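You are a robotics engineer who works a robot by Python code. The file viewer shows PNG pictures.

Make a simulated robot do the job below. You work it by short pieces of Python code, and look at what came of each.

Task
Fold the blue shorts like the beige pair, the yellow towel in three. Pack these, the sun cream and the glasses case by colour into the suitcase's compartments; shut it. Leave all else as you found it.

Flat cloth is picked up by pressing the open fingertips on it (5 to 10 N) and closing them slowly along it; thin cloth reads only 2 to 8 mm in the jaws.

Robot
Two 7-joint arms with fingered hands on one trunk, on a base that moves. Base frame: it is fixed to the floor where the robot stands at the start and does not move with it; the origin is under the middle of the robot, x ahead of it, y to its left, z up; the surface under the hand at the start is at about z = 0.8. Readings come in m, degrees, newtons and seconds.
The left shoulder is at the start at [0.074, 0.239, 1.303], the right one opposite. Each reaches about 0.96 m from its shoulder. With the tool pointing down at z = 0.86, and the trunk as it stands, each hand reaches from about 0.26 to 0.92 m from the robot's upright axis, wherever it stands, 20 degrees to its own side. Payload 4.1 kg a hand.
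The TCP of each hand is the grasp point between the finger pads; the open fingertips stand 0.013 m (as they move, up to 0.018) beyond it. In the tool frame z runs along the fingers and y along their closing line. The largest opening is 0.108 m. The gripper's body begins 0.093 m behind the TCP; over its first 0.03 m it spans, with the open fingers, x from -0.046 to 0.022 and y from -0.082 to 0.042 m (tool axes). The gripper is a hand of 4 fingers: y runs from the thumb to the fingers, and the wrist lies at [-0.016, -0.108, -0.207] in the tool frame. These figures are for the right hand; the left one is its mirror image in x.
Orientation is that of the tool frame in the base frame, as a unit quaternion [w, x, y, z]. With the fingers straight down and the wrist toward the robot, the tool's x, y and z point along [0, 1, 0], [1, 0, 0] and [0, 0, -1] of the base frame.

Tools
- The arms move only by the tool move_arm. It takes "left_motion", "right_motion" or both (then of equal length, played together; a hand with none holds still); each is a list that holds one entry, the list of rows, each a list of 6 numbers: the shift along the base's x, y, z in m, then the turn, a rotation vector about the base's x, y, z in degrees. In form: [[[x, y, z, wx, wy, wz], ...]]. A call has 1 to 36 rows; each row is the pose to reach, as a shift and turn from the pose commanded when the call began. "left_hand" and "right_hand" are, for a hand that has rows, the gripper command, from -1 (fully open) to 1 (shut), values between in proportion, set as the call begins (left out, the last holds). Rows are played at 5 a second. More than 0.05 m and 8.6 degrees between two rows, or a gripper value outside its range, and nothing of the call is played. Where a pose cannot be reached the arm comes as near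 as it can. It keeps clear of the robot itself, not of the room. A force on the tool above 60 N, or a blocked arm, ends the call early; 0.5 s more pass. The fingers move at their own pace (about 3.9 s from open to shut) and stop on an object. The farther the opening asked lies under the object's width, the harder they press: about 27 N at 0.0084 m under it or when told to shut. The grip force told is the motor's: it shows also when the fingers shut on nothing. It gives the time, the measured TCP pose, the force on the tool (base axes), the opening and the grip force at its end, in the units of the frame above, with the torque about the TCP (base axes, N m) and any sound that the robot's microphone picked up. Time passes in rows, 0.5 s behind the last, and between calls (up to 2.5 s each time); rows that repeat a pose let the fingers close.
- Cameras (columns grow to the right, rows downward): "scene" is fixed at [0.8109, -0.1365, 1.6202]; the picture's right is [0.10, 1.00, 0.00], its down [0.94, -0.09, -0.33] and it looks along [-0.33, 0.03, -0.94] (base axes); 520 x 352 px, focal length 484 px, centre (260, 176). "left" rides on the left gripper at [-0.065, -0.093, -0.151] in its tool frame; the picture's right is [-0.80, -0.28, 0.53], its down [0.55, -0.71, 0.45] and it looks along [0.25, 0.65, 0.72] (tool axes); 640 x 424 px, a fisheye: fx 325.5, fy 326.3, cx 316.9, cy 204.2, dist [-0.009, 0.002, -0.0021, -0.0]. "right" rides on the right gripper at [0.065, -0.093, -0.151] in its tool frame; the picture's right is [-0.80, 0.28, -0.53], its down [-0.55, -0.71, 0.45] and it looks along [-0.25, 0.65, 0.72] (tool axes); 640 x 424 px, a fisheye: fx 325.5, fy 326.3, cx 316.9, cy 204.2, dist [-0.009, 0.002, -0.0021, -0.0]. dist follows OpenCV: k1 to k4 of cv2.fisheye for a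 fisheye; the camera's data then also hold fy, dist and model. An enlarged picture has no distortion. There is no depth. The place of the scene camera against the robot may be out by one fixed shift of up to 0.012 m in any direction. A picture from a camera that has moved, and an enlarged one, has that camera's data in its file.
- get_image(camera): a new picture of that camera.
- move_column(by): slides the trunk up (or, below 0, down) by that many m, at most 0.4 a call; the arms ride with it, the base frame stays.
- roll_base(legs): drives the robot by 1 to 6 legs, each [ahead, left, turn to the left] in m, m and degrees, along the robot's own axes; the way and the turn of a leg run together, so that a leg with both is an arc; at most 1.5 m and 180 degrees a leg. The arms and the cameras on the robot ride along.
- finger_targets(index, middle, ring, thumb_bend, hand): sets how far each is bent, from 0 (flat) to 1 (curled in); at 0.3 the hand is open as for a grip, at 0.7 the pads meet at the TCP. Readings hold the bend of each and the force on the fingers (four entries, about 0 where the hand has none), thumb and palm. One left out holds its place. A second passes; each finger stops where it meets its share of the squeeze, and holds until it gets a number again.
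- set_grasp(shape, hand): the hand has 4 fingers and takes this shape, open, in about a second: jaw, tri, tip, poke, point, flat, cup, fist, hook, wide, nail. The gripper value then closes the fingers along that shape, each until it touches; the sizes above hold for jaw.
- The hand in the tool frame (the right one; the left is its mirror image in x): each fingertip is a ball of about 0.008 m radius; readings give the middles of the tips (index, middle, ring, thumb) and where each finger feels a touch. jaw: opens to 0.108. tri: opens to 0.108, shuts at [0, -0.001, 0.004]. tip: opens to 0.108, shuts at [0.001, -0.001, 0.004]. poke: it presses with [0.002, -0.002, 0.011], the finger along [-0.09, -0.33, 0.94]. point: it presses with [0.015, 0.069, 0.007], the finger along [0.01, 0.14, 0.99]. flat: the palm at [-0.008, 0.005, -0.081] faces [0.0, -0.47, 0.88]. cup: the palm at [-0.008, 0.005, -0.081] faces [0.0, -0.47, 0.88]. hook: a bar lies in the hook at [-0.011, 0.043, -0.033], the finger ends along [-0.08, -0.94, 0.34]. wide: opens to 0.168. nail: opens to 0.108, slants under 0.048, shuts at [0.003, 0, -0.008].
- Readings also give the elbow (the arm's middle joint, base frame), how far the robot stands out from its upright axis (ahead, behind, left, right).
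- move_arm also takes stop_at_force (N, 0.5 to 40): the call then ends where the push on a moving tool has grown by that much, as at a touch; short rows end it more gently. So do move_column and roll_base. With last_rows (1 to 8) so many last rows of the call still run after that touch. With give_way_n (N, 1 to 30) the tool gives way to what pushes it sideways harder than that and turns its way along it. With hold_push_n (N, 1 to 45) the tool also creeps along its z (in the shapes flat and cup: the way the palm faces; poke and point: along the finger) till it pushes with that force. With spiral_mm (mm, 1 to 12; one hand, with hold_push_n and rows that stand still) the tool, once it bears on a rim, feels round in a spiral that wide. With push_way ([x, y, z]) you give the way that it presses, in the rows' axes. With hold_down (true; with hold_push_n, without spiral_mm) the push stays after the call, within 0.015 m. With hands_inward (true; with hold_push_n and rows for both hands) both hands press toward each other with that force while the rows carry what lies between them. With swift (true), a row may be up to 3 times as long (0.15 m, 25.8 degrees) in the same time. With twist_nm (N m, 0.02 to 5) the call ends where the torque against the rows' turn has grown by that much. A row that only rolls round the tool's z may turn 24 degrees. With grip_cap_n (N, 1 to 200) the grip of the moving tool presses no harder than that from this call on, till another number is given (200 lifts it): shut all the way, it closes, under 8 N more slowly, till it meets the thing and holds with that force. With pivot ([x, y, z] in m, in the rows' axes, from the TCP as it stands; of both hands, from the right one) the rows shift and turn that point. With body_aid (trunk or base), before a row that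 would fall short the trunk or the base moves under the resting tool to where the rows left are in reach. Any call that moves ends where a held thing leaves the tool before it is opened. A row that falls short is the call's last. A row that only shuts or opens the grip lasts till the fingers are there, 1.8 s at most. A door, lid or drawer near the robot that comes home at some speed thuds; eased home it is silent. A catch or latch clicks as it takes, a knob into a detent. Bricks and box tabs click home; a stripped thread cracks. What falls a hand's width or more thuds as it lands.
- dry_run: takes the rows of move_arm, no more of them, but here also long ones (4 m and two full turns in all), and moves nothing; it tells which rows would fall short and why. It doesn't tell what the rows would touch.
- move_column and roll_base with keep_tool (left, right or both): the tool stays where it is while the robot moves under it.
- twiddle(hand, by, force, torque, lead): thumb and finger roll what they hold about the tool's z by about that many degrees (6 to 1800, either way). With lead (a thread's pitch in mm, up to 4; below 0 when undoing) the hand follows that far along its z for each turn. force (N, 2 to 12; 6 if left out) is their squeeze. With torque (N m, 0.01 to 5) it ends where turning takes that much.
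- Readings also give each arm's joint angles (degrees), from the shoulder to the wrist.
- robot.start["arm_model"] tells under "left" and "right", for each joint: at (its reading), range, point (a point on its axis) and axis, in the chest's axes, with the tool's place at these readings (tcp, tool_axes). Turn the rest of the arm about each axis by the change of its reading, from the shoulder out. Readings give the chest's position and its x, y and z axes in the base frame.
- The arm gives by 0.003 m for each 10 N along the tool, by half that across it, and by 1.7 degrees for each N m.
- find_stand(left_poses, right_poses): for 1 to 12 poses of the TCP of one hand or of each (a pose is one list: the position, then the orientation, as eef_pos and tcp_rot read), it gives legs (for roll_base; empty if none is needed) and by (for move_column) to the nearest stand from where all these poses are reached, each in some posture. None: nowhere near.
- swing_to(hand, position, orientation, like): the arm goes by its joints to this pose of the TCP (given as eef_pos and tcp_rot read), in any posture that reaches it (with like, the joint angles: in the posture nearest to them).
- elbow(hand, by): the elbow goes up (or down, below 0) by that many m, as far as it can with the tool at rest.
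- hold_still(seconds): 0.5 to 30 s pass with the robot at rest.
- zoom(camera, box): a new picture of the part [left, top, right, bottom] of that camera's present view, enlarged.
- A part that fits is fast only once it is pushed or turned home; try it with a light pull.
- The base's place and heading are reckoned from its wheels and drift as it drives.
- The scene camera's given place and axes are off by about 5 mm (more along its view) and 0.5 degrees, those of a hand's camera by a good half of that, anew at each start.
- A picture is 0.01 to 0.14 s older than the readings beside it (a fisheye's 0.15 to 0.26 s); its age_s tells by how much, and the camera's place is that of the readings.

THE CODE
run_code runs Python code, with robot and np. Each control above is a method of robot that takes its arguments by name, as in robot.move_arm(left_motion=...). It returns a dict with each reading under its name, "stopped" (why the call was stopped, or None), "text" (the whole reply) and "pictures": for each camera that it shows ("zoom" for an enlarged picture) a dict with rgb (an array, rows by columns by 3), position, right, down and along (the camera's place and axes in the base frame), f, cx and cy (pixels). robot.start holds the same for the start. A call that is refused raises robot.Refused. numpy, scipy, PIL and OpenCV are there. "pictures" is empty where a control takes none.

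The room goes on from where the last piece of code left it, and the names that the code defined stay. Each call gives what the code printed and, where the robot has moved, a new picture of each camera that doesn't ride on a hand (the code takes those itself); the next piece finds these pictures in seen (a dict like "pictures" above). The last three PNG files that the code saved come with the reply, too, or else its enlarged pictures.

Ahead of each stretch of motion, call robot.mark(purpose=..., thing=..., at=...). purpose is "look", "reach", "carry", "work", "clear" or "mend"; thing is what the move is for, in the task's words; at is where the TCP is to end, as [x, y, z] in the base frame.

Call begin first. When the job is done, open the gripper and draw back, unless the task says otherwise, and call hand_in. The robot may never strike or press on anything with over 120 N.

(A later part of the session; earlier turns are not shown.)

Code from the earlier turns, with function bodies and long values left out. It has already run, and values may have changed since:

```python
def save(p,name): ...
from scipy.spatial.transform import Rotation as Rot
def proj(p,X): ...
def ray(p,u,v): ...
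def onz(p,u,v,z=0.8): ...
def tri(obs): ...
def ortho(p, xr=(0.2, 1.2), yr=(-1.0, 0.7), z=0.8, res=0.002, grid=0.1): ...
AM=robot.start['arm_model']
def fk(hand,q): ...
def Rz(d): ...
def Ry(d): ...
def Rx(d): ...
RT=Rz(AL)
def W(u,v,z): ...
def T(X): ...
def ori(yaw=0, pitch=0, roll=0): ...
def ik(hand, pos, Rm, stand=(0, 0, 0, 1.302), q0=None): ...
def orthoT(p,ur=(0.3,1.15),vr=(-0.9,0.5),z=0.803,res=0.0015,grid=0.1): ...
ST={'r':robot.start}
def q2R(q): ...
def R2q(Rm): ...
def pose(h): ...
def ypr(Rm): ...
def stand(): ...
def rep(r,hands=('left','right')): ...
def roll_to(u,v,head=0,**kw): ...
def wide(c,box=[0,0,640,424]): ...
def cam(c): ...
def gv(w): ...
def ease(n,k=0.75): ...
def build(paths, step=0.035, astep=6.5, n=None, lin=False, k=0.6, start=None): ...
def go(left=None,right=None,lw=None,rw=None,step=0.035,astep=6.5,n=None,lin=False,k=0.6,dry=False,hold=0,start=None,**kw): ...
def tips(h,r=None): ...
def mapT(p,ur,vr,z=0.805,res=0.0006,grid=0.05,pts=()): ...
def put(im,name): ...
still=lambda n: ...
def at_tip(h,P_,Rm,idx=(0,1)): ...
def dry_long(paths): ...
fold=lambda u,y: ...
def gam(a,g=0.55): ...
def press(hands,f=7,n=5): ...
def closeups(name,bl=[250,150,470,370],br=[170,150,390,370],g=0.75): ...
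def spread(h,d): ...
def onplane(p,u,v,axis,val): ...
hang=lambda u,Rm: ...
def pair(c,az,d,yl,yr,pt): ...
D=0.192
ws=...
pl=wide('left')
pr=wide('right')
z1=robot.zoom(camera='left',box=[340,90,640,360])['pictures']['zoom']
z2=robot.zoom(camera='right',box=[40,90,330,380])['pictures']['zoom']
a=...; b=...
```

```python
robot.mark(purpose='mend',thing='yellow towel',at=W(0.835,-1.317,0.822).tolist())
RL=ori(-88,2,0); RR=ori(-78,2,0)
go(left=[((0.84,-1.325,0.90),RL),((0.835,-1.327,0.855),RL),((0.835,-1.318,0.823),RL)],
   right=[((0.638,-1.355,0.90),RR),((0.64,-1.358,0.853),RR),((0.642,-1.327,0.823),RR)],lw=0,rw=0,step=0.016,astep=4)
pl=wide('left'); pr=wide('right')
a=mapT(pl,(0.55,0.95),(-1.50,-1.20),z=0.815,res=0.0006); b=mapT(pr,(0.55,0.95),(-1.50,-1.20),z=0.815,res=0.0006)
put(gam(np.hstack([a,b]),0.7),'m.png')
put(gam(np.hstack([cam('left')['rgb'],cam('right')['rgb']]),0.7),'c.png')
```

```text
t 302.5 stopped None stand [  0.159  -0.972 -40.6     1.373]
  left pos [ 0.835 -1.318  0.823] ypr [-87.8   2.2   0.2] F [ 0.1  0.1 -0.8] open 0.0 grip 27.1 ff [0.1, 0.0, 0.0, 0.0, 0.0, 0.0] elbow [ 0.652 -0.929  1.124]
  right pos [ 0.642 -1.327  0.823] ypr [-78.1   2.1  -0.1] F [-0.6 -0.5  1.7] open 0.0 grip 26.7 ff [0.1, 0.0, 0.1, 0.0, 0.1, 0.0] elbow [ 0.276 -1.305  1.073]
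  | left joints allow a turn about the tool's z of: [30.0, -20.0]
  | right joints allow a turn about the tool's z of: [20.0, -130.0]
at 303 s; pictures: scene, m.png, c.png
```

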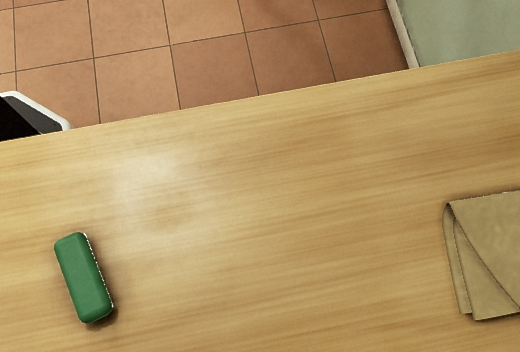

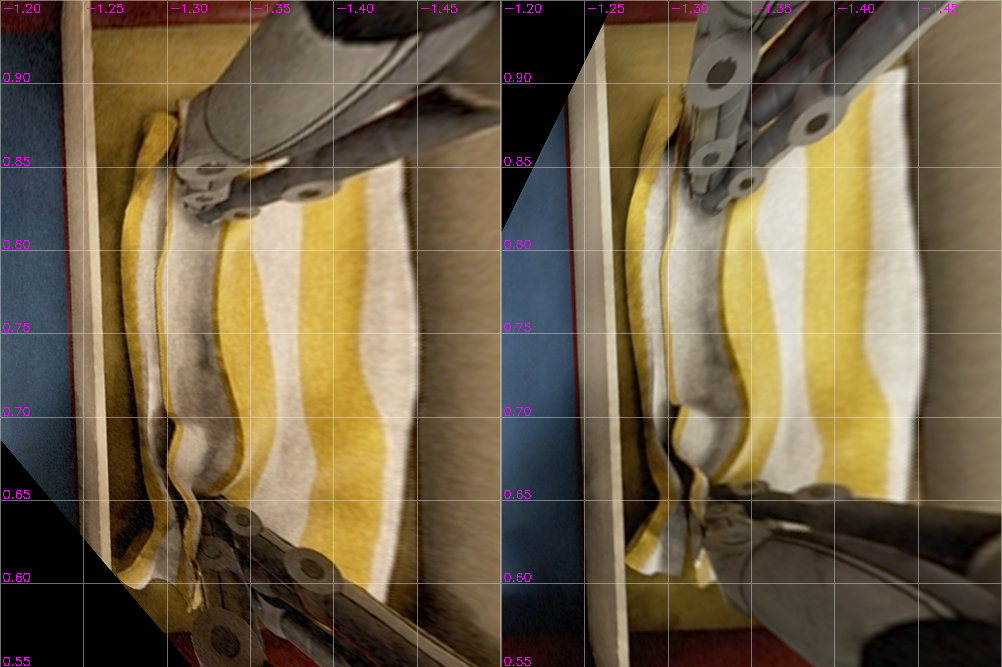

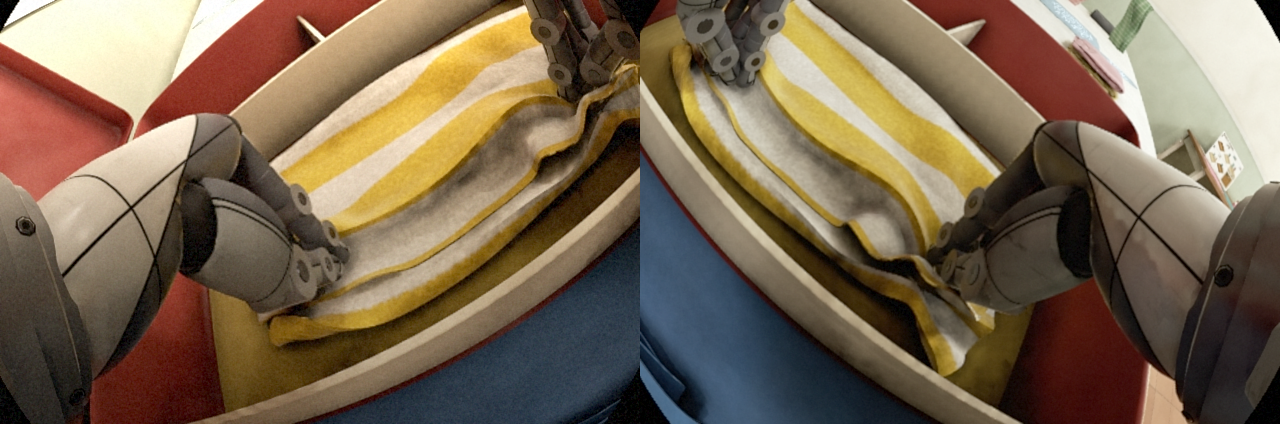

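```python
robot.mark(purpose='mend',thing='yellow towel',at=W(0.835,-1.295,0.82).tolist())
def rows(d,n,pre=0):
    d=RT@np.array(d,float); return [[[0]*6]*pre+[list(np.r_[d*s,0,0,0]) for s in np.linspace(0,1,n+1)[1:]]]
rep(robot.move_arm(left_motion=rows([0,0.022,0],5,3),right_motion=rows([-0.002,0.028,0],5,3),hold_push_n=3.5))
pl=wide('left'); pr=wide('right')
a=mapT(pl,(0.55,0.95),(-1.50,-1.20),z=0.815,res=0.0006); b=mapT(pr,(0.55,0.95),(-1.50,-1.20),z=0.815,res=0.0006)
put(gam(np.hstack([a,b]),0.7),'m.png')
put(gam(np.hstack([cam('left')['rgb'],cam('right')['rgb']]),0.7),'c.png')
```

```text
t 305.3 stopped None stand [  0.159  -0.972 -40.7     1.373]
  left pos [ 0.835 -1.298  0.821] ypr [-87.8   2.5   0.2] F [ 0.6 -1.5  3.1] open 0.0 grip 27.4 ff [0.0, 0.0, 0.1, 0.0, 0.0, 0.0] elbow [ 0.653 -0.908  1.119]
  right pos [ 0.64  -1.298  0.821] ypr [-78.1   2.1   0. ] F [-1.  -2.3  3.5] open 0.0 grip 27.1 ff [0.0, 0.1, 0.1, 0.0, 0.0, 0.1] elbow [ 0.277 -1.288  1.069]
  | left joints allow a turn about the tool's z of: [30.0, -20.0]
  | right joints allow a turn about the tool's z of: [10.0, -120.0]
at 306 s; pictures: scene, m.png, c.png
```

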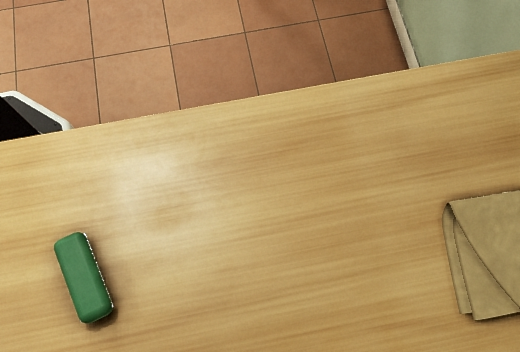

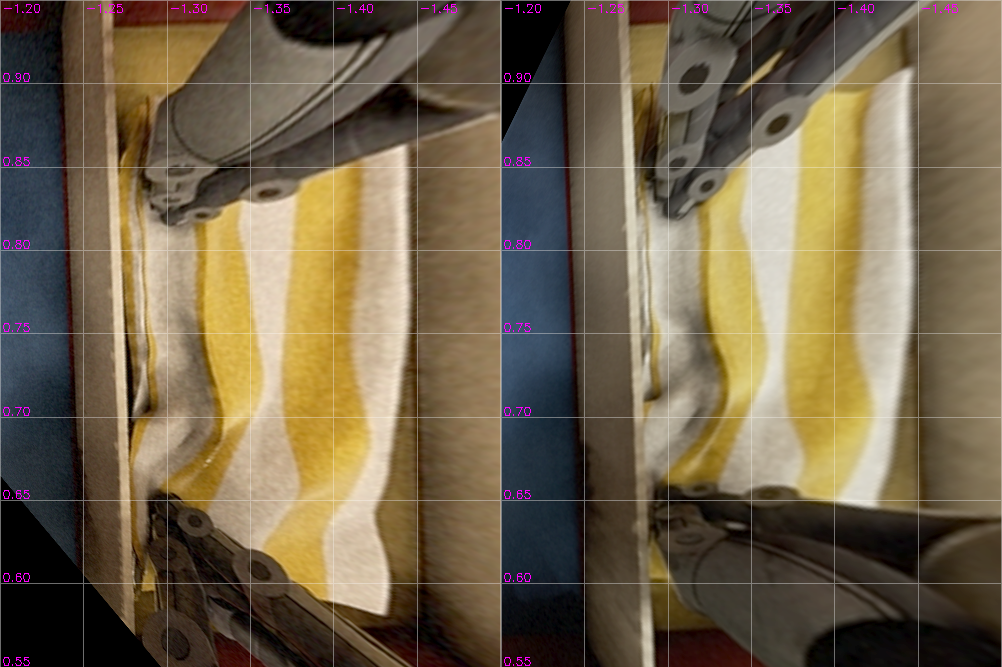

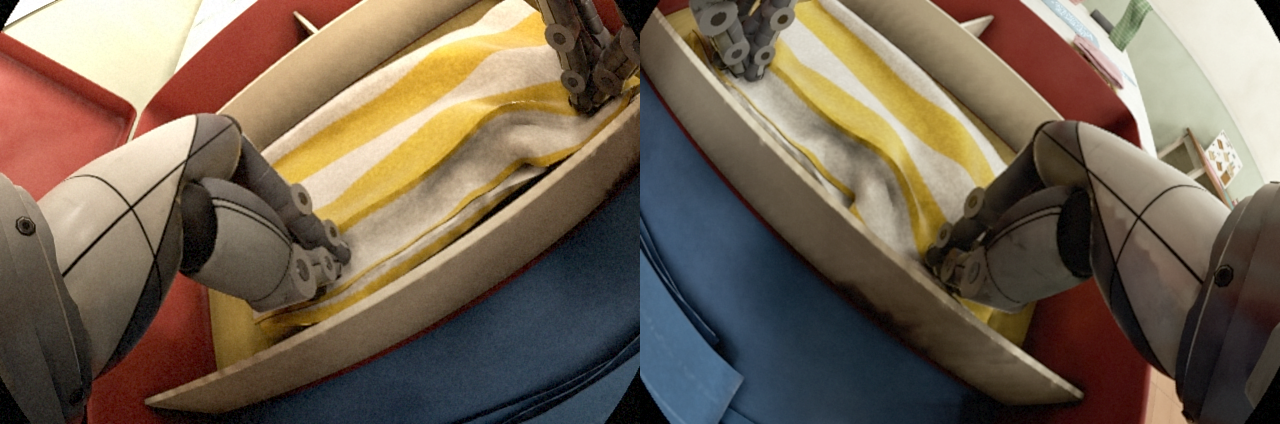

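```python
robot.mark(purpose='clear',thing='yellow towel',at=W(0.82,-1.28,1.0).tolist())
go(left=[((0.835,-1.299,0.85),RL),((0.835,-1.298,0.90),RL),((0.825,-1.28,1.0),ori(-80,8,0))],
   right=[((0.64,-1.299,0.85),RR),((0.64,-1.30,0.90),RR),((0.62,-1.32,1.0),ori(-66,8,0))],step=0.02,astep=4)
pl=wide('left'); pr=wide('right')
a=mapT(pl,(0.50,1.0),(-1.60,-1.16),z=0.812,res=0.0006); b=mapT(pr,(0.50,1.0),(-1.60,-1.16),z=0.812,res=0.0006)
put(gam(np.hstack([a,b]),0.75),'m.png')
z1=robot.zoom(camera='left',box=[340,90,640,360])['pictures']['zoom'];z2=robot.zoom(camera='right',box=[20,70,330,380])['pictures']['zoom']
put(gam(np.hstack([z1['rgb'],z2['rgb']]),0.7),'a.png')
```

```text
t 308.4 stopped None stand [  0.159  -0.972 -40.6     1.374]
  left pos [ 0.825 -1.278  0.998] ypr [-80.    7.5  -0.1] F [ 0.4 -0.3 -1.1] open 0.0 grip 2.7 ff [0.0, 0.0, 0.0, 0.0, 0.0, 0.0] elbow [ 0.678 -0.829  1.142]
  right pos [ 0.62 -1.32  1.  ] ypr [-66.2   7.7  -0.1] F [-0.2  0.4  0.4] open 0.0 grip 3.0 ff [0.1, 0.0, 0.1, 0.0, 0.0, 0.0] elbow [ 0.276 -1.387  1.112]
  | left joints allow a turn about the tool's z of: [170.0, -40.0]
  | right joints allow a turn about the tool's z of: [20.0, -290.0]
at 308 s; pictures: scene, m.png, a.png
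```

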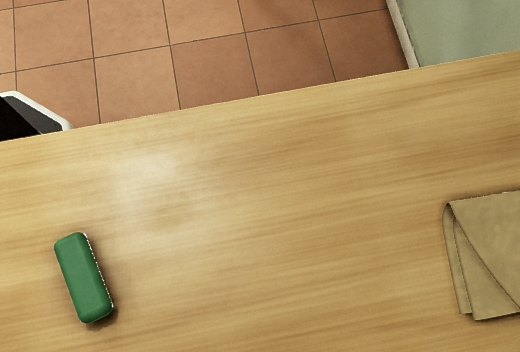

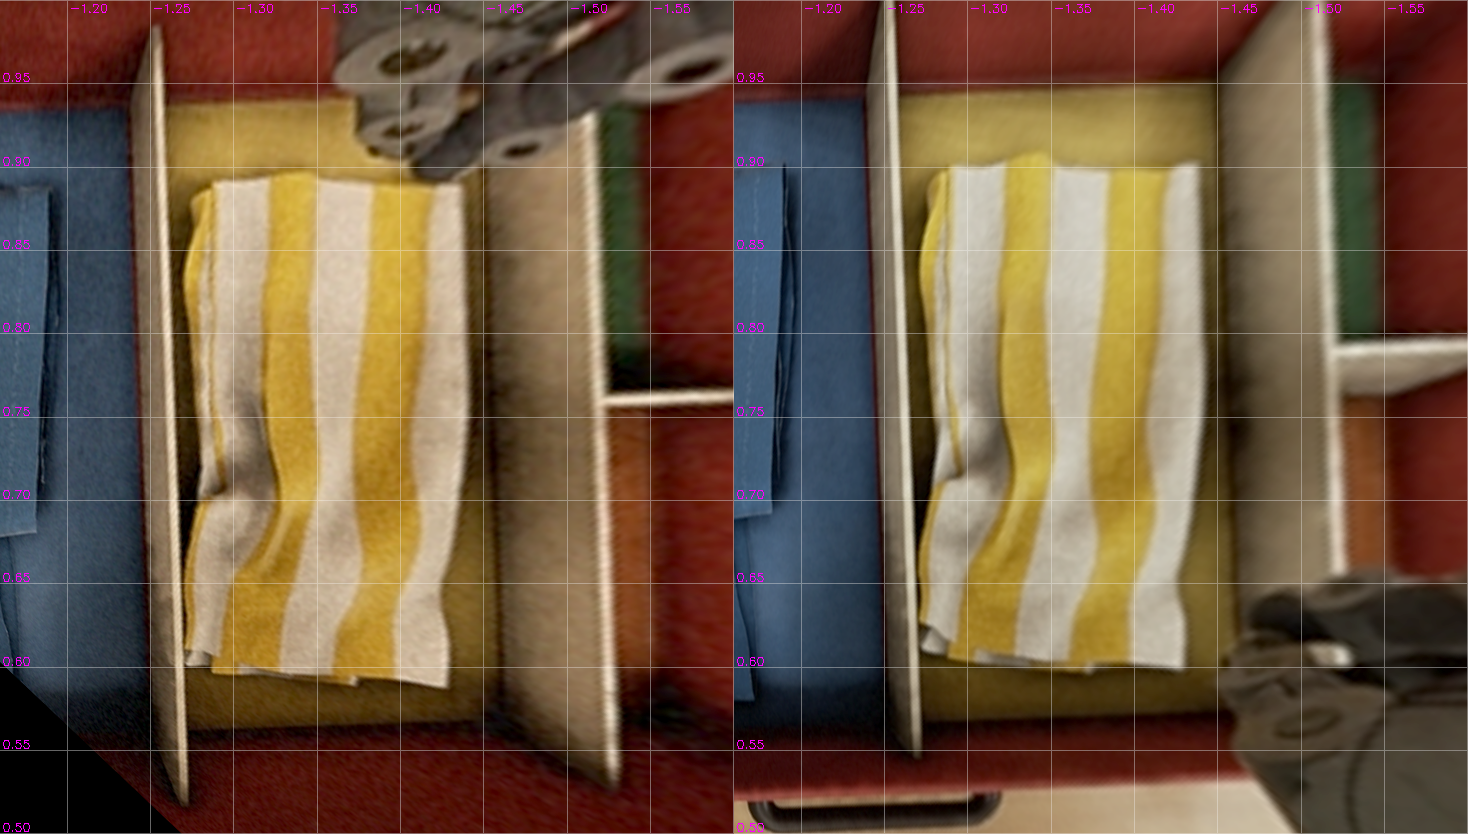

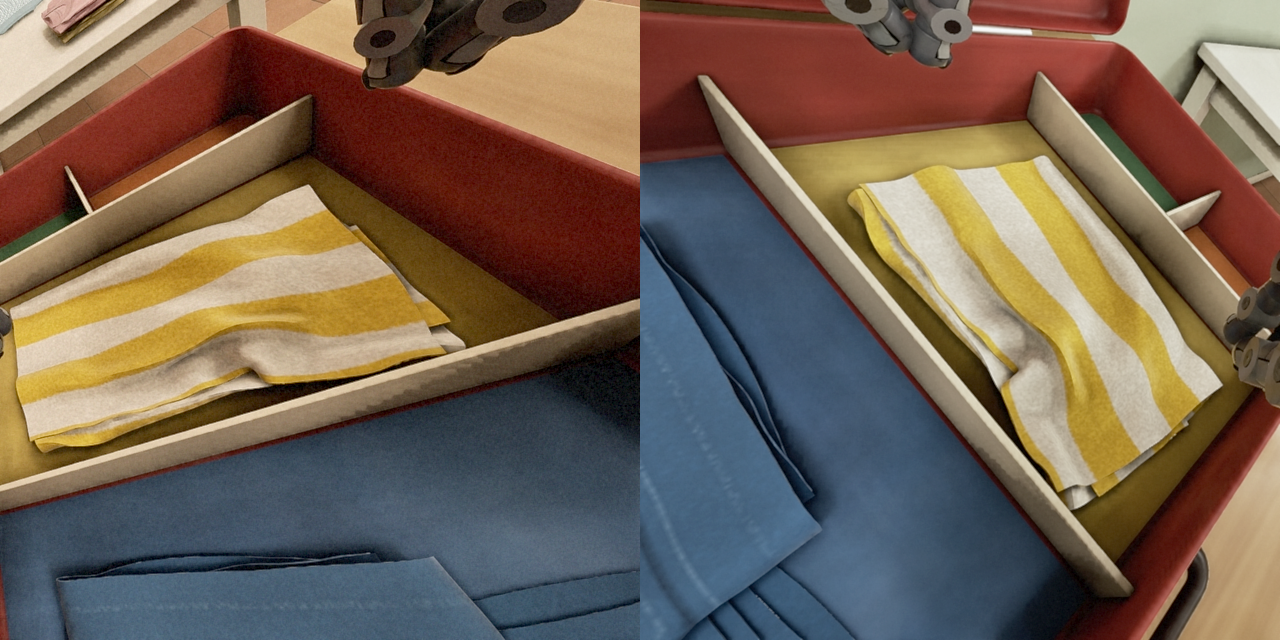

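```python
a=mapT(pl,(0.52,1.0),(-1.62,-1.40),z=0.87,res=0.0006,grid=0.02); b=mapT(pr,(0.52,1.0),(-1.62,-1.40),z=0.87,res=0.0006,grid=0.02)
c=mapT(pl,(0.52,1.0),(-1.62,-1.40),z=0.90,res=0.0006,grid=0.02); d=mapT(pr,(0.52,1.0),(-1.62,-1.40),z=0.90,res=0.0006,grid=0.02)
put(gam(np.hstack([a,b,c,d]),0.65),'m.png')
put(gam(np.hstack([cam('left')['rgb'],cam('right')['rgb']]),0.7),'c.png')
SNAP={'pl':pl,'pr':pr}
```

```text
at 308 s; pictures: m.png, c.png
```

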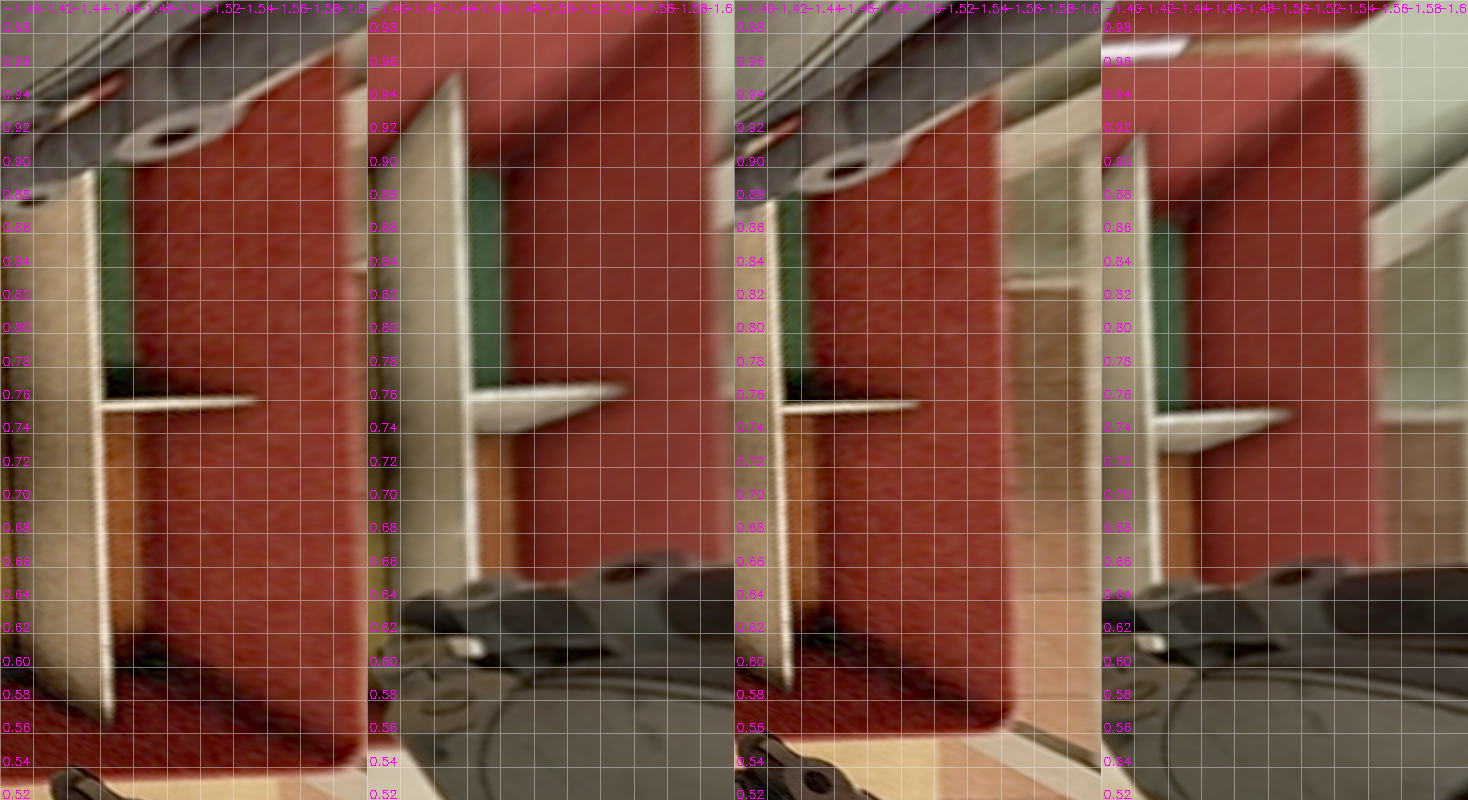

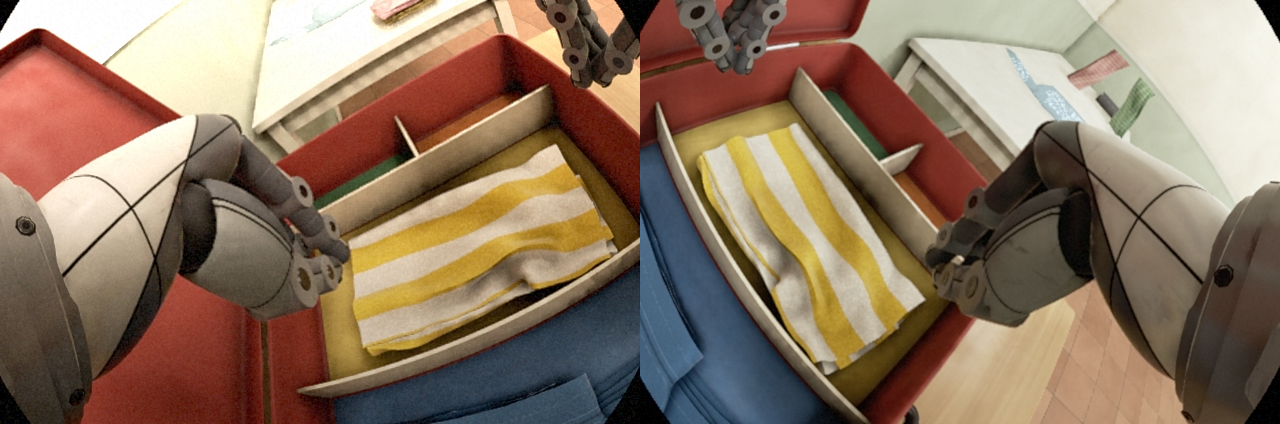

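```python
def oriB(az,dip,side=1):
    # hand z at azimuth az, dip below horizontal; y horizontal to the right of it (right hand: index side up)
    a,d=np.radians([az,dip]); z=np.array([np.cos(a)*np.cos(d),np.sin(a)*np.cos(d),-np.sin(d)]); y=side*np.array([np.sin(a),-np.cos(a),0]); return np.c_[np.cross(y,z),y,z]
r=ST['r']; qL=np.array(r['left_joint angles']); qR=np.array(r['right_joint angles']); print(qL,qR)
def chk(h,p,Rm,st,q0):
    q,e,ea,pts=ik(h,p,Rm,st,q0); lo,hi=np.array(AM[h]['range']).T; mg=np.minimum(q-lo,hi-q)
    print('  ',h,np.round(p,3),'err',round(e*1000,1),round(ea,1),'q',q.round(0),'margin',round(mg.min()),int(mg.argmin()),'elbow',pts[3].round(2),'wrist',pts[5].round(2)); return q
for st in [(0.16,-0.62,0,1.303),(0.16,-0.55,0,1.303),(0.16,-0.62,0,1.373),(0.16,-0.62,15,1.373)]:
    print(st)
    for az in (30,55,80,105):
        chk('right',(0.92,-0.485,0.885),oriB(az,25),st,np.array([50,30,-40,70,60,-30,30.]))
    chk('left',(0.60,-0.495,0.825),ori(-75,0,0),st,qL)
for st in [(0.17,-1.22,0,1.373),(0.17,-1.2,-15,1.373),(0.17,-1.15,-15,1.373)]:
    print(st)
    chk('right',(0.63,-1.51,0.86),oriB(182,90),st,np.array([22,50,-42,110,23,-80,-40.]))
    chk('right',(0.69,-1.51,0.86),oriB(2,90),st,qR)
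    chk('left',(0.82,-1.505,0.885),ori(-88,0,0),st,qL)
    chk('left',(0.90,-1.505,0.885),ori(-88,0,0),st,qL)
z1=robot.zoom(camera='left',box=[0,0,240,240])['pictures']['zoom'];z2=robot.zoom(camera='right',box=[0,0,260,260])['pictures']['zoom']
put(gam(np.hstack([z1['rgb'],z2['rgb']]),0.7),'a.png')
```

```text
[ 33.1  39.8 -33.3  97.8  50.3 -57.1   2.2] [  45.4    9.6  -69.    99.6    0.9 -112.9   99.4]
(0.16, -0.62, 0, 1.303)
   right [ 0.92  -0.485  0.885] err 0.0 0.0 q [ 33. -21. -12.  60. 115.  46. -43.] margin 2 1 elbow [ 0.43 -0.69  1.02] wrist [ 0.7  -0.49  0.96]
   right [ 0.92  -0.485  0.885] err 0.0 0.0 q [ 33.  -8. -33.  49. -55. -24. 149.] margin 15 1 elbow [ 0.45 -0.77  1.  ] wrist [ 0.72 -0.58  0.96]
   right [ 0.92  -0.485  0.885] err 0.0 0.0 q [ 37.  -1. -35.  57.  25. -16.  71.] margin 22 1 elbow [ 0.48 -0.81  1.01] wrist [ 0.78 -0.66  0.96]
   right [ 0.92  -0.485  0.885] err 1.7 0.5 q [ 60.  -2.  -9.  21.  90. -44. -15.] margin 19 3 elbow [ 0.57 -0.77  1.13] wrist [ 0.86 -0.7   0.96]
   left [ 0.6   -0.495  0.825] err 0.0 0.0 q [ 17.  45. -50. 123.  51. -59. -15.] margin 21 3 elbow [ 0.36 -0.13  1.04] wrist [ 0.59 -0.39  1.03]
(0.16, -0.55, 0, 1.303)
   right [ 0.92  -0.485  0.885] err 0.0 0.0 q [ 29. -15. -23.  49. -72. -44. 160.] margin 8 1 elbow [ 0.42 -0.66  0.99] wrist [ 0.7  -0.49  0.96]
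   right [ 0.92  -0.485  0.885] err 0.0 0.0 q [ 25. -11. -18.  60. -38. -20. 114.] margin 12 1 elbow [ 0.4  -0.69  0.97] wrist [ 0.72 -0.58  0.96]
   right [ 0.92  -0.485  0.885] err 0.0 0.0 q [ 34.   6. -33.  66.  35. -20.  62.] margin 29 1 elbow [ 0.47 -0.79  1.  ] wrist [ 0.78 -0.66  0.96]
   right [ 0.92  -0.485  0.885] err 0.0 0.0 q [ 51.   7. -22.  38.  97. -46.  -6.] margin 30 1 elbow [ 0.56 -0.77  1.09] wrist [ 0.87 -0.7   0.96]
   left [ 0.6   -0.495  0.825] err 0.0 0.0 q [ 21.  37. -55. 121.  43. -62.  -8.] margin 23 3 elbow [ 0.39 -0.11  1.01] wrist [ 0.59 -0.39  1.03]
(0.16, -0.62, 0, 1.373)
   right [ 0.92  -0.485  0.885] err 0.0 0.0 q [ 42. -22.  -9.  36.  99.  43. -19.] margin 1 1 elbow [ 0.46 -0.68  1.12] wrist [ 0.7  -0.49  0.96]
   right [ 0.92  -0.485  0.885] err 6.4 2.8 q [ 34. -13. -18.  33. -90. -14. 171.] margin 1 6 elbow [ 0.45 -0.74  1.08] wrist [ 0.72 -0.58  0.97]
   right [ 0.92  -0.485  0.885] err 0.0 0.0 q [ 41.  -5. -31.  42.  57.  -9.  35.] margin 18 1 elbow [ 0.49 -0.78  1.1 ] wrist [ 0.78 -0.66  0.96]
   right [ 0.92  -0.485  0.885] err 21.6 5.6 q [ 55.  -4. -10.  21.  90. -38. -19.] margin 19 3 elbow [ 0.55 -0.77  1.17] wrist [ 0.83 -0.7   0.98]
   left [ 0.6   -0.495  0.825] err 0.0 0.0 q [ 15.  42. -53. 113.  49. -52. -21.] margin 31 3 elbow [ 0.35 -0.15  1.09] wrist [ 0.59 -0.39  1.03]
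(0.16, -0.62, 15, 1.373)
   right [ 0.92  -0.485  0.885] err 3.3 1.8 q [ 27. -14.  -5.  42. -90. -43. 171.] margin 1 6 elbow [ 0.44 -0.68  1.05] wrist [ 0.7  -0.49  0.97]
   right [ 0.92  -0.485  0.885] err 1.7 1.1 q [ 26. -22.  27.  52. -79.  -0. 124.] margin 1 1 elbow [ 0.41 -0.65  1.06] wrist [ 0.72 -0.59  0.96]
   right [ 0.92  -0.485  0.885] err 0.0 0.0 q [ 25.   6. -20.  63.  28. -13.  61.] margin 29 1 elbow [ 0.48 -0.8   1.04] wrist [ 0.78 -0.66  0.96]
   right [ 0.92  -0.485  0.885] err 0.0 0.0 q [ 41.  14. -17.  41.  99. -39. -10.] margin 37 1 elbow [ 0.58 -0.8   1.11] wrist [ 0.87 -0.7   0.96]
   left [ 0.6   -0.495  0.825] err 0.0 0.0 q [ 25.  27. -58. 103.  54. -59. -30.] margin 41 3 elbow [ 0.31 -0.19  1.07] wrist [ 0.59 -0.39  1.03]
(0.17, -1.22, 0, 1.373)
   right [ 0.63 -1.51  0.86] err 0.0 0.0 q [ 11.  49. -27. 106.  81. -72. -64.] margin 38 3 elbow [ 0.33 -1.73  1.12] wrist [ 0.65 -1.62  1.07]
   right [ 0.69 -1.51  0.86] err 0.0 0.0 q [  14.   14.  -29.   93.  -16. -114.  111.] margin 1 5 elbow [ 0.36 -1.53  1.02] wrist [ 0.67 -1.4   1.07]
   left [ 0.82  -1.505  0.885] err 21.0 5.4 q [ 71. -18. -67.  21.  91. -41. -51.] margin 5 1 elbow [ 0.54 -1.19  1.23] wrist [ 0.8  -1.38  1.1 ]
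   left [ 0.9   -1.505  0.885] err 57.5 13.4 q [ 71. -15. -68.  21.  91. -34. -52.] margin 8 1 elbow [ 0.55 -1.18  1.24] wrist [ 0.82 -1.35  1.1 ]
(0.17, -1.2, -15, 1.373)
   right [ 0.63 -1.51  0.86] err 0.0 0.0 q [ 27.  37. -38.  94.  80. -79. -69.] margin 36 5 elbow [ 0.32 -1.69  1.11] wrist [ 0.65 -1.62  1.07]
   right [ 0.69 -1.51  0.86] err 0.0 0.0 q [  30.   15.  -52.   84.    3. -112.  122.] margin 3 5 elbow [ 0.37 -1.56  1.06] wrist [ 0.67 -1.4   1.07]
   left [ 0.82  -1.505  0.885] err 0.0 0.0 q [ 65.   2. -68.  40.  85. -43. -35.] margin 25 1 elbow [ 0.62 -1.16  1.21] wrist [ 0.83 -1.4   1.09]
   left [ 0.9   -1.505  0.885] err 27.0 6.9 q [ 69.  -3. -61.  21.  91. -40. -52.] margin 19 3 elbow [ 0.61 -1.19  1.23] wrist [ 0.87 -1.37  1.1 ]
(0.17, -1.15, -15, 1.373)
   right [ 0.63 -1.51  0.86] err 0.0 0.0 q [ 26.  37. -32.  90.  81. -84. -76.] margin 31 5 elbow [ 0.31 -1.64  1.11] wrist [ 0.65 -1.62  1.07]
   right [ 0.69 -1.51  0.86] err 0.0 0.0 q [  30.   20.  -50.   85.    4. -109.  120.] margin 6 5 elbow [ 0.36 -1.54  1.07] wrist [ 0.67 -1.4   1.07]
   left [ 0.82  -1.505  0.885] err 10.5 2.7 q [ 70.  -9. -65.  21.  91. -40. -45.] margin 14 1 elbow [ 0.58 -1.18  1.23] wrist [ 0.82 -1.39  1.09]
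   left [ 0.9   -1.505  0.885] err 43.9 10.3 q [ 70.  -6. -66.  21.  91. -34. -47.] margin 17 1 elbow [ 0.59 -1.16  1.24] wrist [ 0.84 -1.36  1.1 ]
at 308 s; pictures: a.png
```

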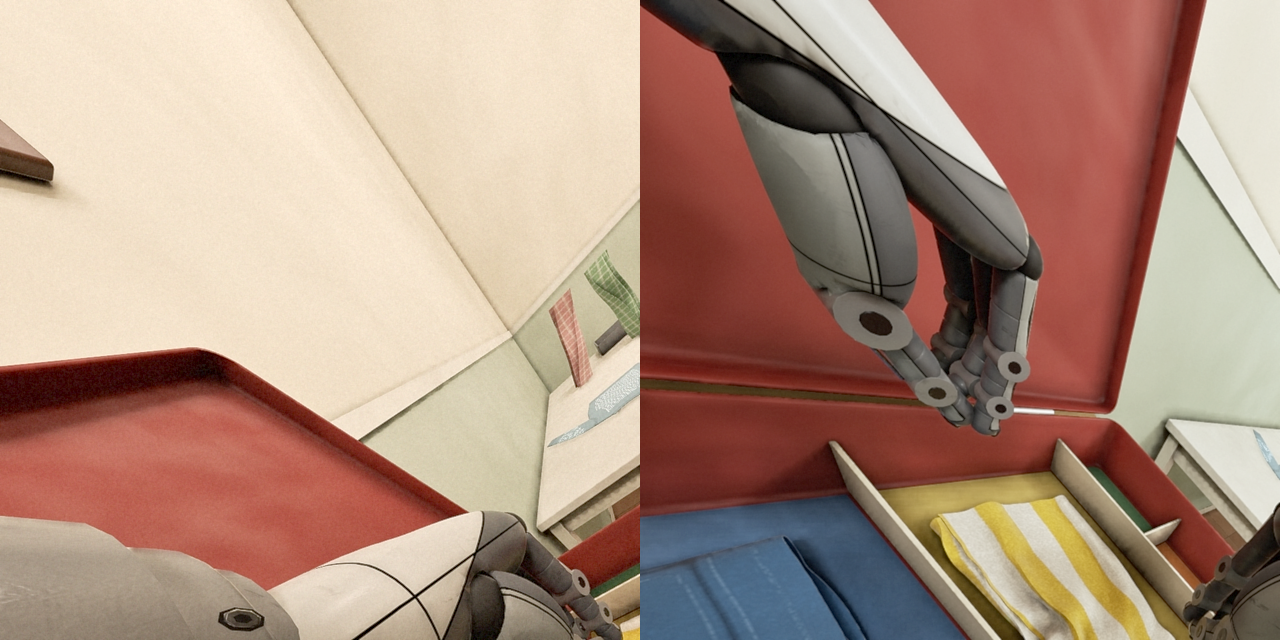

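```python
def RF(x,y,z):
    s=stand(); return np.array([s[0],s[1],0])+Rz(s[2])@np.array([x,y,z])
hd=stand()[2]
robot.mark(purpose='reach',thing='sun cream',at=W(0.90,-0.60,0.93).tolist())
kw=dict(left=[(RF(0.52,0.13,1.0),ori(hd-45,4,0))],right=[(RF(0.60,-0.16,1.01),oriB(hd+68,45))],step=0.03,astep=6)
m=go(dry=True,**kw)
if 'every row is in reach' in robot.dry_run(**m)['text']:
    go(lw=0.09,rw=0.08,**kw)
    roll_to(0.16,-0.60,10)
    put(gam(np.hstack([cam('left')['rgb'],cam('right')['rgb']]),0.8),'c.png')
```

```text
9 rows; every row is in reach
left fingertips at the last pose, as now bent (base frame): [[0.747, -1.151, 0.995], [0.767, -1.141, 0.998], [0.784, -1.142, 1.0], [0.754, -1.14, 0.998]]
right fingertips at the last pose, as now bent (base frame): [[0.668, -1.424, 1.013], [0.653, -1.43, 0.999], [0.642, -1.44, 0.99], [0.654, -1.42, 1.01]]
t 311.3 stopped None stand [  0.159  -0.972 -40.6     1.373]
  left pos [ 0.638 -1.213  1.   ] ypr [-85.6   3.9   0.2] F [ 0.1 -0.8 -0.5] open 0.0974 grip 0.0 ff [0.1, 0.0, 0.1, 0.1, 0.1, 0.0] elbow [ 0.626 -0.762  1.098]
  right pos [ 0.511 -1.484  1.01 ] ypr [-62.1   0.4  45.3] F [ 1.6 -1.   0.1] open 0.0796 grip 0.1 ff [0.0, 0.0, 0.0, 0.0, 0.0, 0.0] elbow [-0.019 -1.473  1.113]
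  | left joints allow a turn about the tool's z of: [270.0, -100.0]
  | right joints allow a turn about the tool's z of: [100.0, -360.0]
t 314.6 stopped None stand [ 0.163 -0.588  7.5    1.373]
  left pos [ 0.664 -0.388  1.   ] ypr [-37.2   3.9   0.2] F [ 0.2 -0.2 -1. ] open 0.0974 grip 0.2 ff [0.2, 0.1, 0.1, 0.1, 0.0, 0.0] elbow [ 0.319 -0.098  1.098]
  right pos [ 0.782 -0.664  1.009] ypr [-13.8   0.4  45.3] F [0.8 1.4 0.1] open 0.0796 grip 0.1 ff [0.0, 0.1, 0.1, 0.1, 0.1, 0.0] elbow [ 0.421 -1.053  1.113]
at 315 s; pictures: scene, c.png
```

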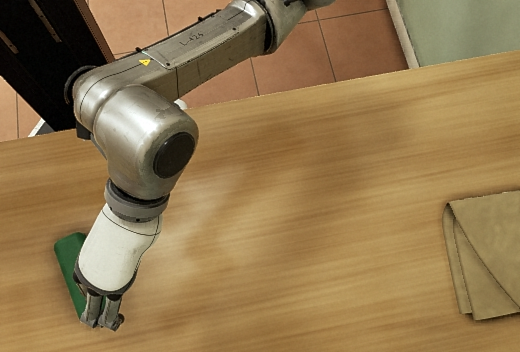

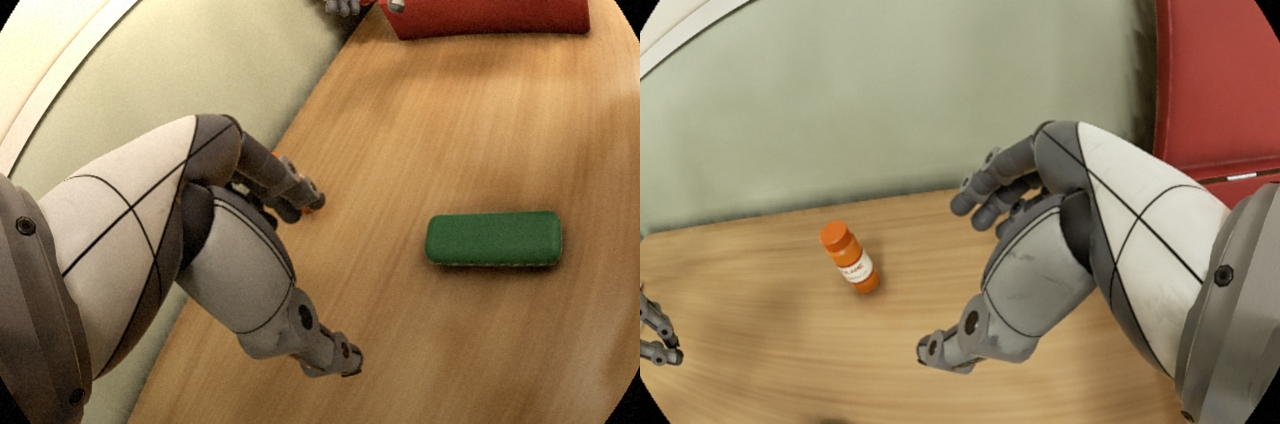

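```python
zb=robot.zoom(camera='right',box=[155,200,265,310])['pictures']['zoom']
zc=robot.zoom(camera='left',box=[405,150,585,330])['pictures']['zoom']
put(np.hstack([zb['rgb'],gam(zc['rgb'],0.75)]),'a.png')
pl=wide('left')
a=mapT(zc,(0.52,0.76),(-0.58,-0.38),z=0.82,res=0.0004,grid=0.02); b=mapT(zc,(0.52,0.76),(-0.58,-0.38),z=0.84,res=0.0004,grid=0.02)
put(gam(np.hstack([a,b]),0.7),'m.png')
print(T(zb['position']),T(zc['position']))
```

```text
[ 0.677 -0.7    1.163] [ 0.541 -0.377  1.143]
at 317 s; pictures: a.png, m.png
```

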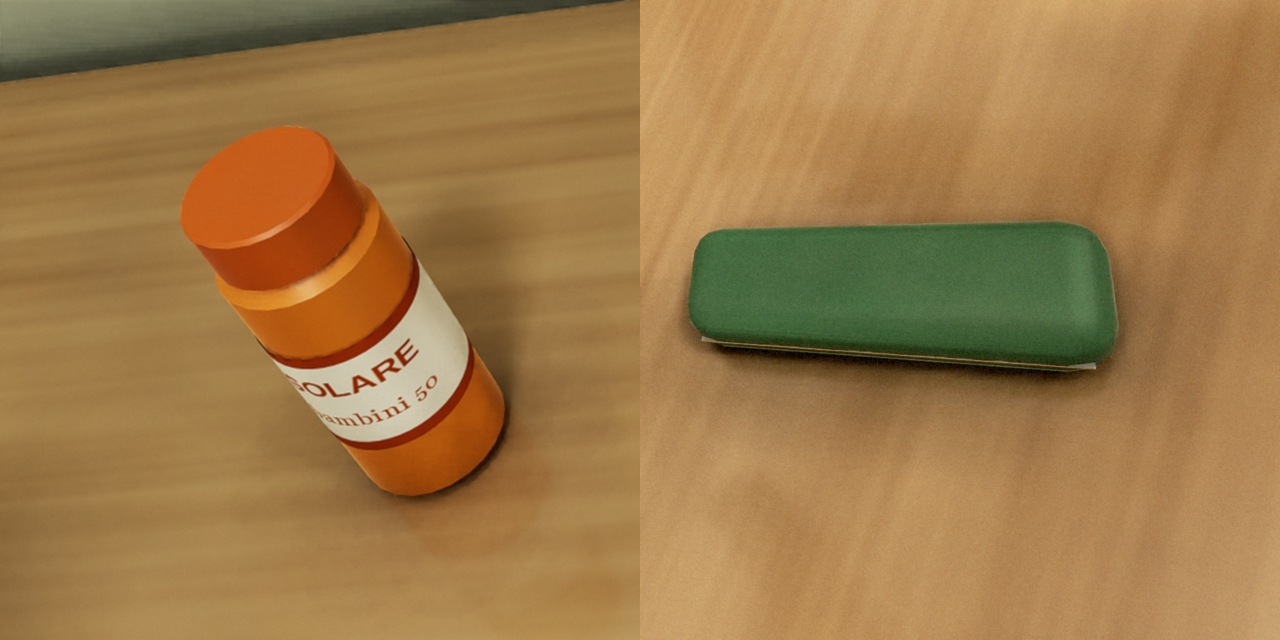

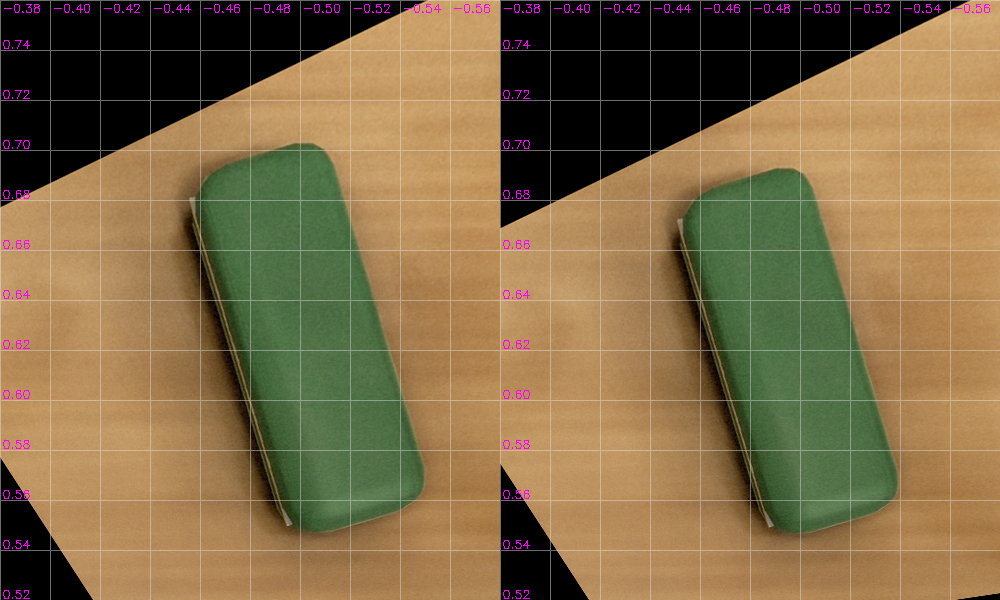

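```python
from scipy.optimize import least_squares
def circ(u,v,z,r,n=360):
    a=np.linspace(0,2*np.pi,n); return np.array([proj(zb,W(u+r*np.cos(t),v+r*np.sin(t),z)) for t in a])[:,:2]
base=np.array([(383,488),(410,496),(445,488),(480,465),(500,437),(504,410)]); top=np.array([(181,212),(190,236),(220,249),(262,241),(305,217),(330,185),(335,158),(320,134),(290,126),(240,141),(200,172)])
sh=np.array([(217,288),(250,309),(300,303),(345,275),(375,235),(379,205)])
def f(x):
    u,v,Rb,H,rc,Hs=x; o=[]
    for P_,c in ((base,circ(u,v,0.803,Rb)),(top,circ(u,v,0.801+H,rc)),(sh,circ(u,v,0.801+Hs,Rb))):
        o+=[np.min(np.linalg.norm(c-p,axis=1)) for p in P_]
    return np.array(o)
s=least_squares(f,[0.91,-0.49,0.02,0.11,0.018,0.085],diff_step=1e-3,x_scale=0.01); print(s.x.round(4),np.abs(s.fun).mean())
BOT=s.x
```

```text
[ 0.915 -0.485  0.021  0.11   0.019  0.089] 0.9201222448324267
at 317 s; pictures: none, as the robot has not moved
```

```python
RB=oriB(78,25); GB=np.array([0.915,-0.485,0.801+0.073])+RB[:,2]*0.002
def oriC(yaw,lean):
    # hand down, closing axis at yaw; its top leans by 'lean' toward azimuth yaw+90
    a=np.radians(yaw); ax=np.array([np.cos(a),np.sin(a),0]); return Rot.from_rotvec(-ax*np.radians(lean)).as_matrix()@ori(yaw,0,0)
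RC=oriC(-73.5,7); print(RC.round(2)); GC=np.array([0.653,-0.494,0.823])
robot.mark(purpose='reach',thing='sun cream and glasses case',at=W(*GB).tolist())
kw=dict(left=[(GC+[0,0.02,0.11],oriC(-66,6)),(GC+[0,0,0.05],RC)],right=[(GB-RB[:,2]*0.125+[-0.02,0,0.01],oriB(78,30)),(GB-RB[:,2]*0.065,RB)],step=0.022,astep=5)
m=go(dry=True,**kw)
if 'every row is in reach' in robot.dry_run(**m)['text']:
    go(lw=0.085,rw=0.08,**kw)
    put(gam(np.hstack([cam('left')['rgb'],cam('right')['rgb']]),0.8),'c.png')
    zb=robot.zoom(camera='right',box=[170,130,400,360])['pictures']['zoom']; zc=wide('left')
    a=mapT(zc,(0.52,0.76),(-0.58,-0.38),z=0.822,res=0.000375,grid=0.02,pts=tips('left'))
    put(np.hstack([zb['rgb'],gam(a,0.7)[:640]]),'a.png')
```

```text
[[ 0.95  0.28 -0.12]
 [ 0.28 -0.96 -0.03]
 [-0.12 -0.   -0.99]]
11 rows; every row is in reach
left fingertips at the last pose, as now bent (base frame): [[0.709, -0.478, 0.868], [0.727, -0.472, 0.867], [0.744, -0.465, 0.87], [0.684, -0.375, 0.869]]
right fingertips at the last pose, as now bent (base frame): [[1.001, -0.446, 0.907], [1.0, -0.453, 0.89], [0.999, -0.465, 0.876], [0.905, -0.442, 0.895]]
t 321.0 stopped None stand [ 0.163 -0.588  7.5    1.373]
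  left pos [ 0.653 -0.494  0.873] ypr [-73.4  -0.1  -7. ] F [ 0.8 -0.3  0. ] open 0.0866 grip 0.1 ff [0.0, 0.1, 0.0, 0.0, 0.1, 0.1] elbow [ 0.4   -0.153  1.098]
  right pos [ 0.903 -0.541  0.9  ] ypr [-12.1  -0.2  64.7] F [1.3 2.2 0.9] open 0.0796 grip 0.1 ff [0.1, 0.1, 0.0, 0.0, 0.0, 0.0] elbow [ 0.464 -0.87   1.046]
  | left joints allow a turn about the tool's z of: [180.0, -120.0]
  | right joints allow a turn about the tool's z of: [130.0, -50.0]
at 321 s; pictures: scene, c.png, a.png
```

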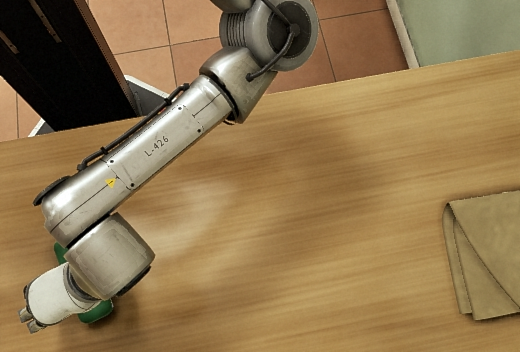

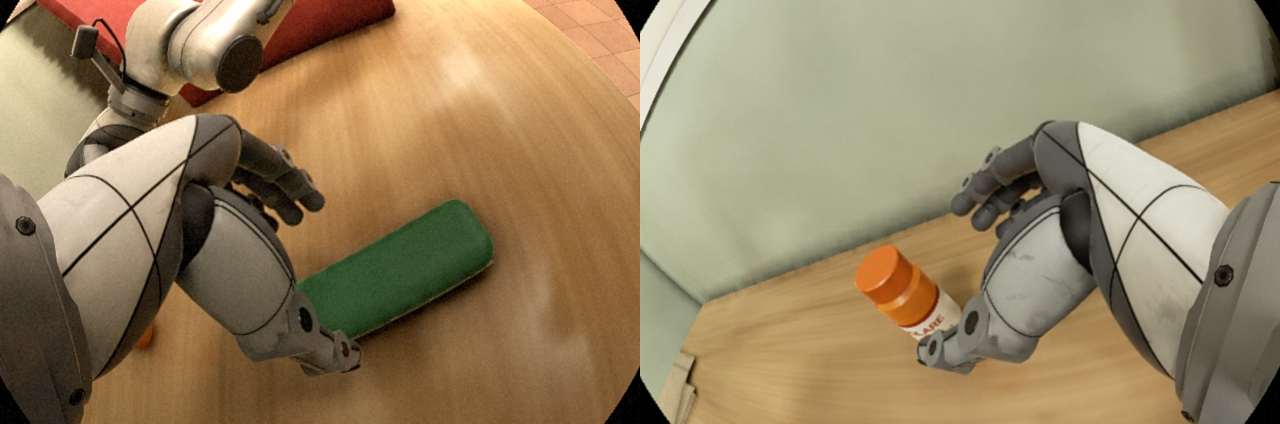

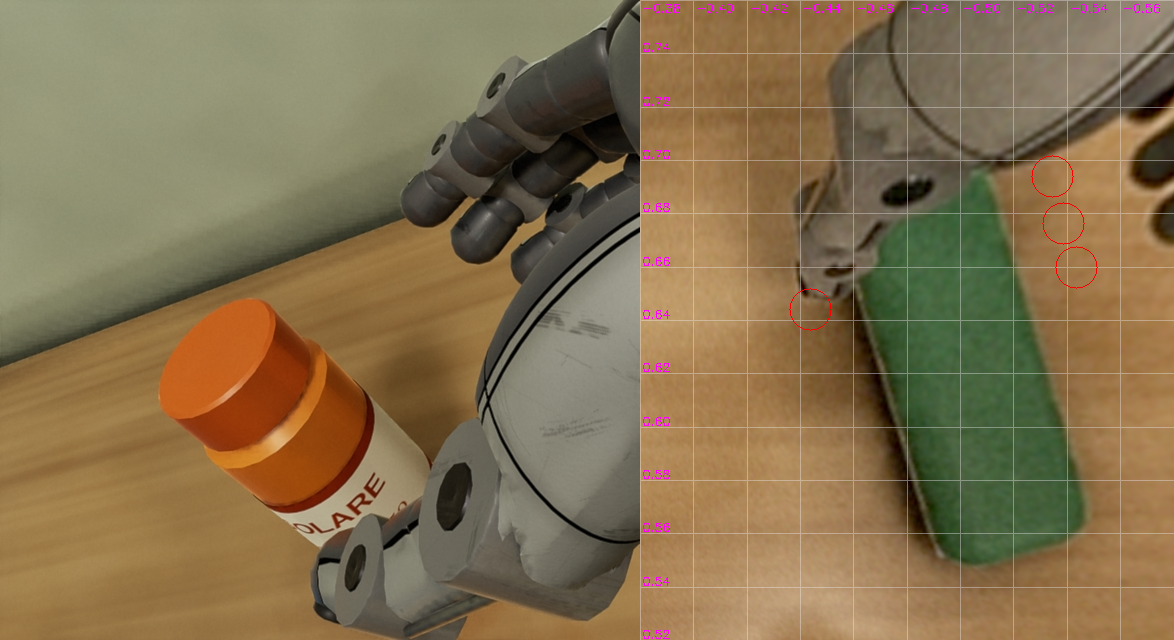

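```python
cp=T(onz(zb,217,358,0.911)); print(cp)
if np.linalg.norm(cp[:2]-[0.915,-0.485])<0.012:
    GB=np.array([(cp[0]*2+0.915)/3,(cp[1]*2-0.485)/3,0.874])+RB[:,2]*0.002
    GC=np.array([0.652,-0.4925,0.8225])
    go(left=[(GC,RC)],right=[(GB,RB)],step=0.013,lw=0.075,rw=0.07)
    robot.mark(purpose='reach',thing='sun cream and glasses case',at=W(*GB).tolist())
    rep(robot.move_arm(left_motion=still(6),right_motion=still(6),left_hand=gv(0.03),right_hand=gv(0.025),grip_cap_n=18))
    print(ST['r']['left_fingertips'],ST['r']['right_fingertips'])
    closeups('c1.png',[200,110,520,430-6],[170,110,460,400])
```

```text
[ 0.914 -0.484  0.911]
t 322.7 stopped None stand [ 0.163 -0.588  7.5    1.373]
  left pos [ 0.652 -0.492  0.823] ypr [-73.4  -0.1  -7. ] F [ 0.7 -0.7 -1.3] open 0.0763 grip 0.1 ff [0.0, 0.1, 0.0, 0.0, 0.1, 0.0] elbow [ 0.392 -0.167  1.084]
  right pos [ 0.915 -0.482  0.874] ypr [-11.5   0.7  65.3] F [2.2 2.5 1. ] open 0.0695 grip 0.2 ff [0.0, 0.1, 0.0, 0.0, 0.0, 0.1] elbow [ 0.474 -0.792  1.048]
  | left joints allow a turn about the tool's z of: [110.0, -110.0]
  | right joints allow a turn about the tool's z of: [110.0, -30.0]
t 325.4 stopped None stand [ 0.163 -0.588  7.5    1.373]
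  left pos [ 0.652 -0.492  0.822] ypr [-73.4  -0.1  -7. ] F [ 0.  -1.  -0.9] open 0.047 grip 17.6 ff [9.2, 6.2, 2.3, 0.0, 17.6, 0.0] elbow [ 0.392 -0.167  1.084]
  right pos [ 0.915 -0.482  0.873] ypr [-11.7   0.6  65.1] F [2.5 2.6 1.2] open 0.0328 grip 12.0 ff [5.2, 4.5, 2.6, 0.0, 12.8, 0.0] elbow [ 0.474 -0.792  1.047]
  | left joints allow a turn about the tool's z of: [110.0, -110.0]
  | right joints allow a turn about the tool's z of: [110.0, -30.0]
[[-0.009, 0.0316, 0.0046], [0.009, 0.0309, 0.0043], [0.028, 0.0309, -0.0006], [0.0033, -0.035, 0.0034]] [[0.0089, 0.02, 0.0045], [-0.0099, 0.0254, 0.0034], [-0.0266, 0.0224, 0.0], [-0.0022, -0.0282, 0.0033]]
at 325 s; pictures: scene, c1.png
```

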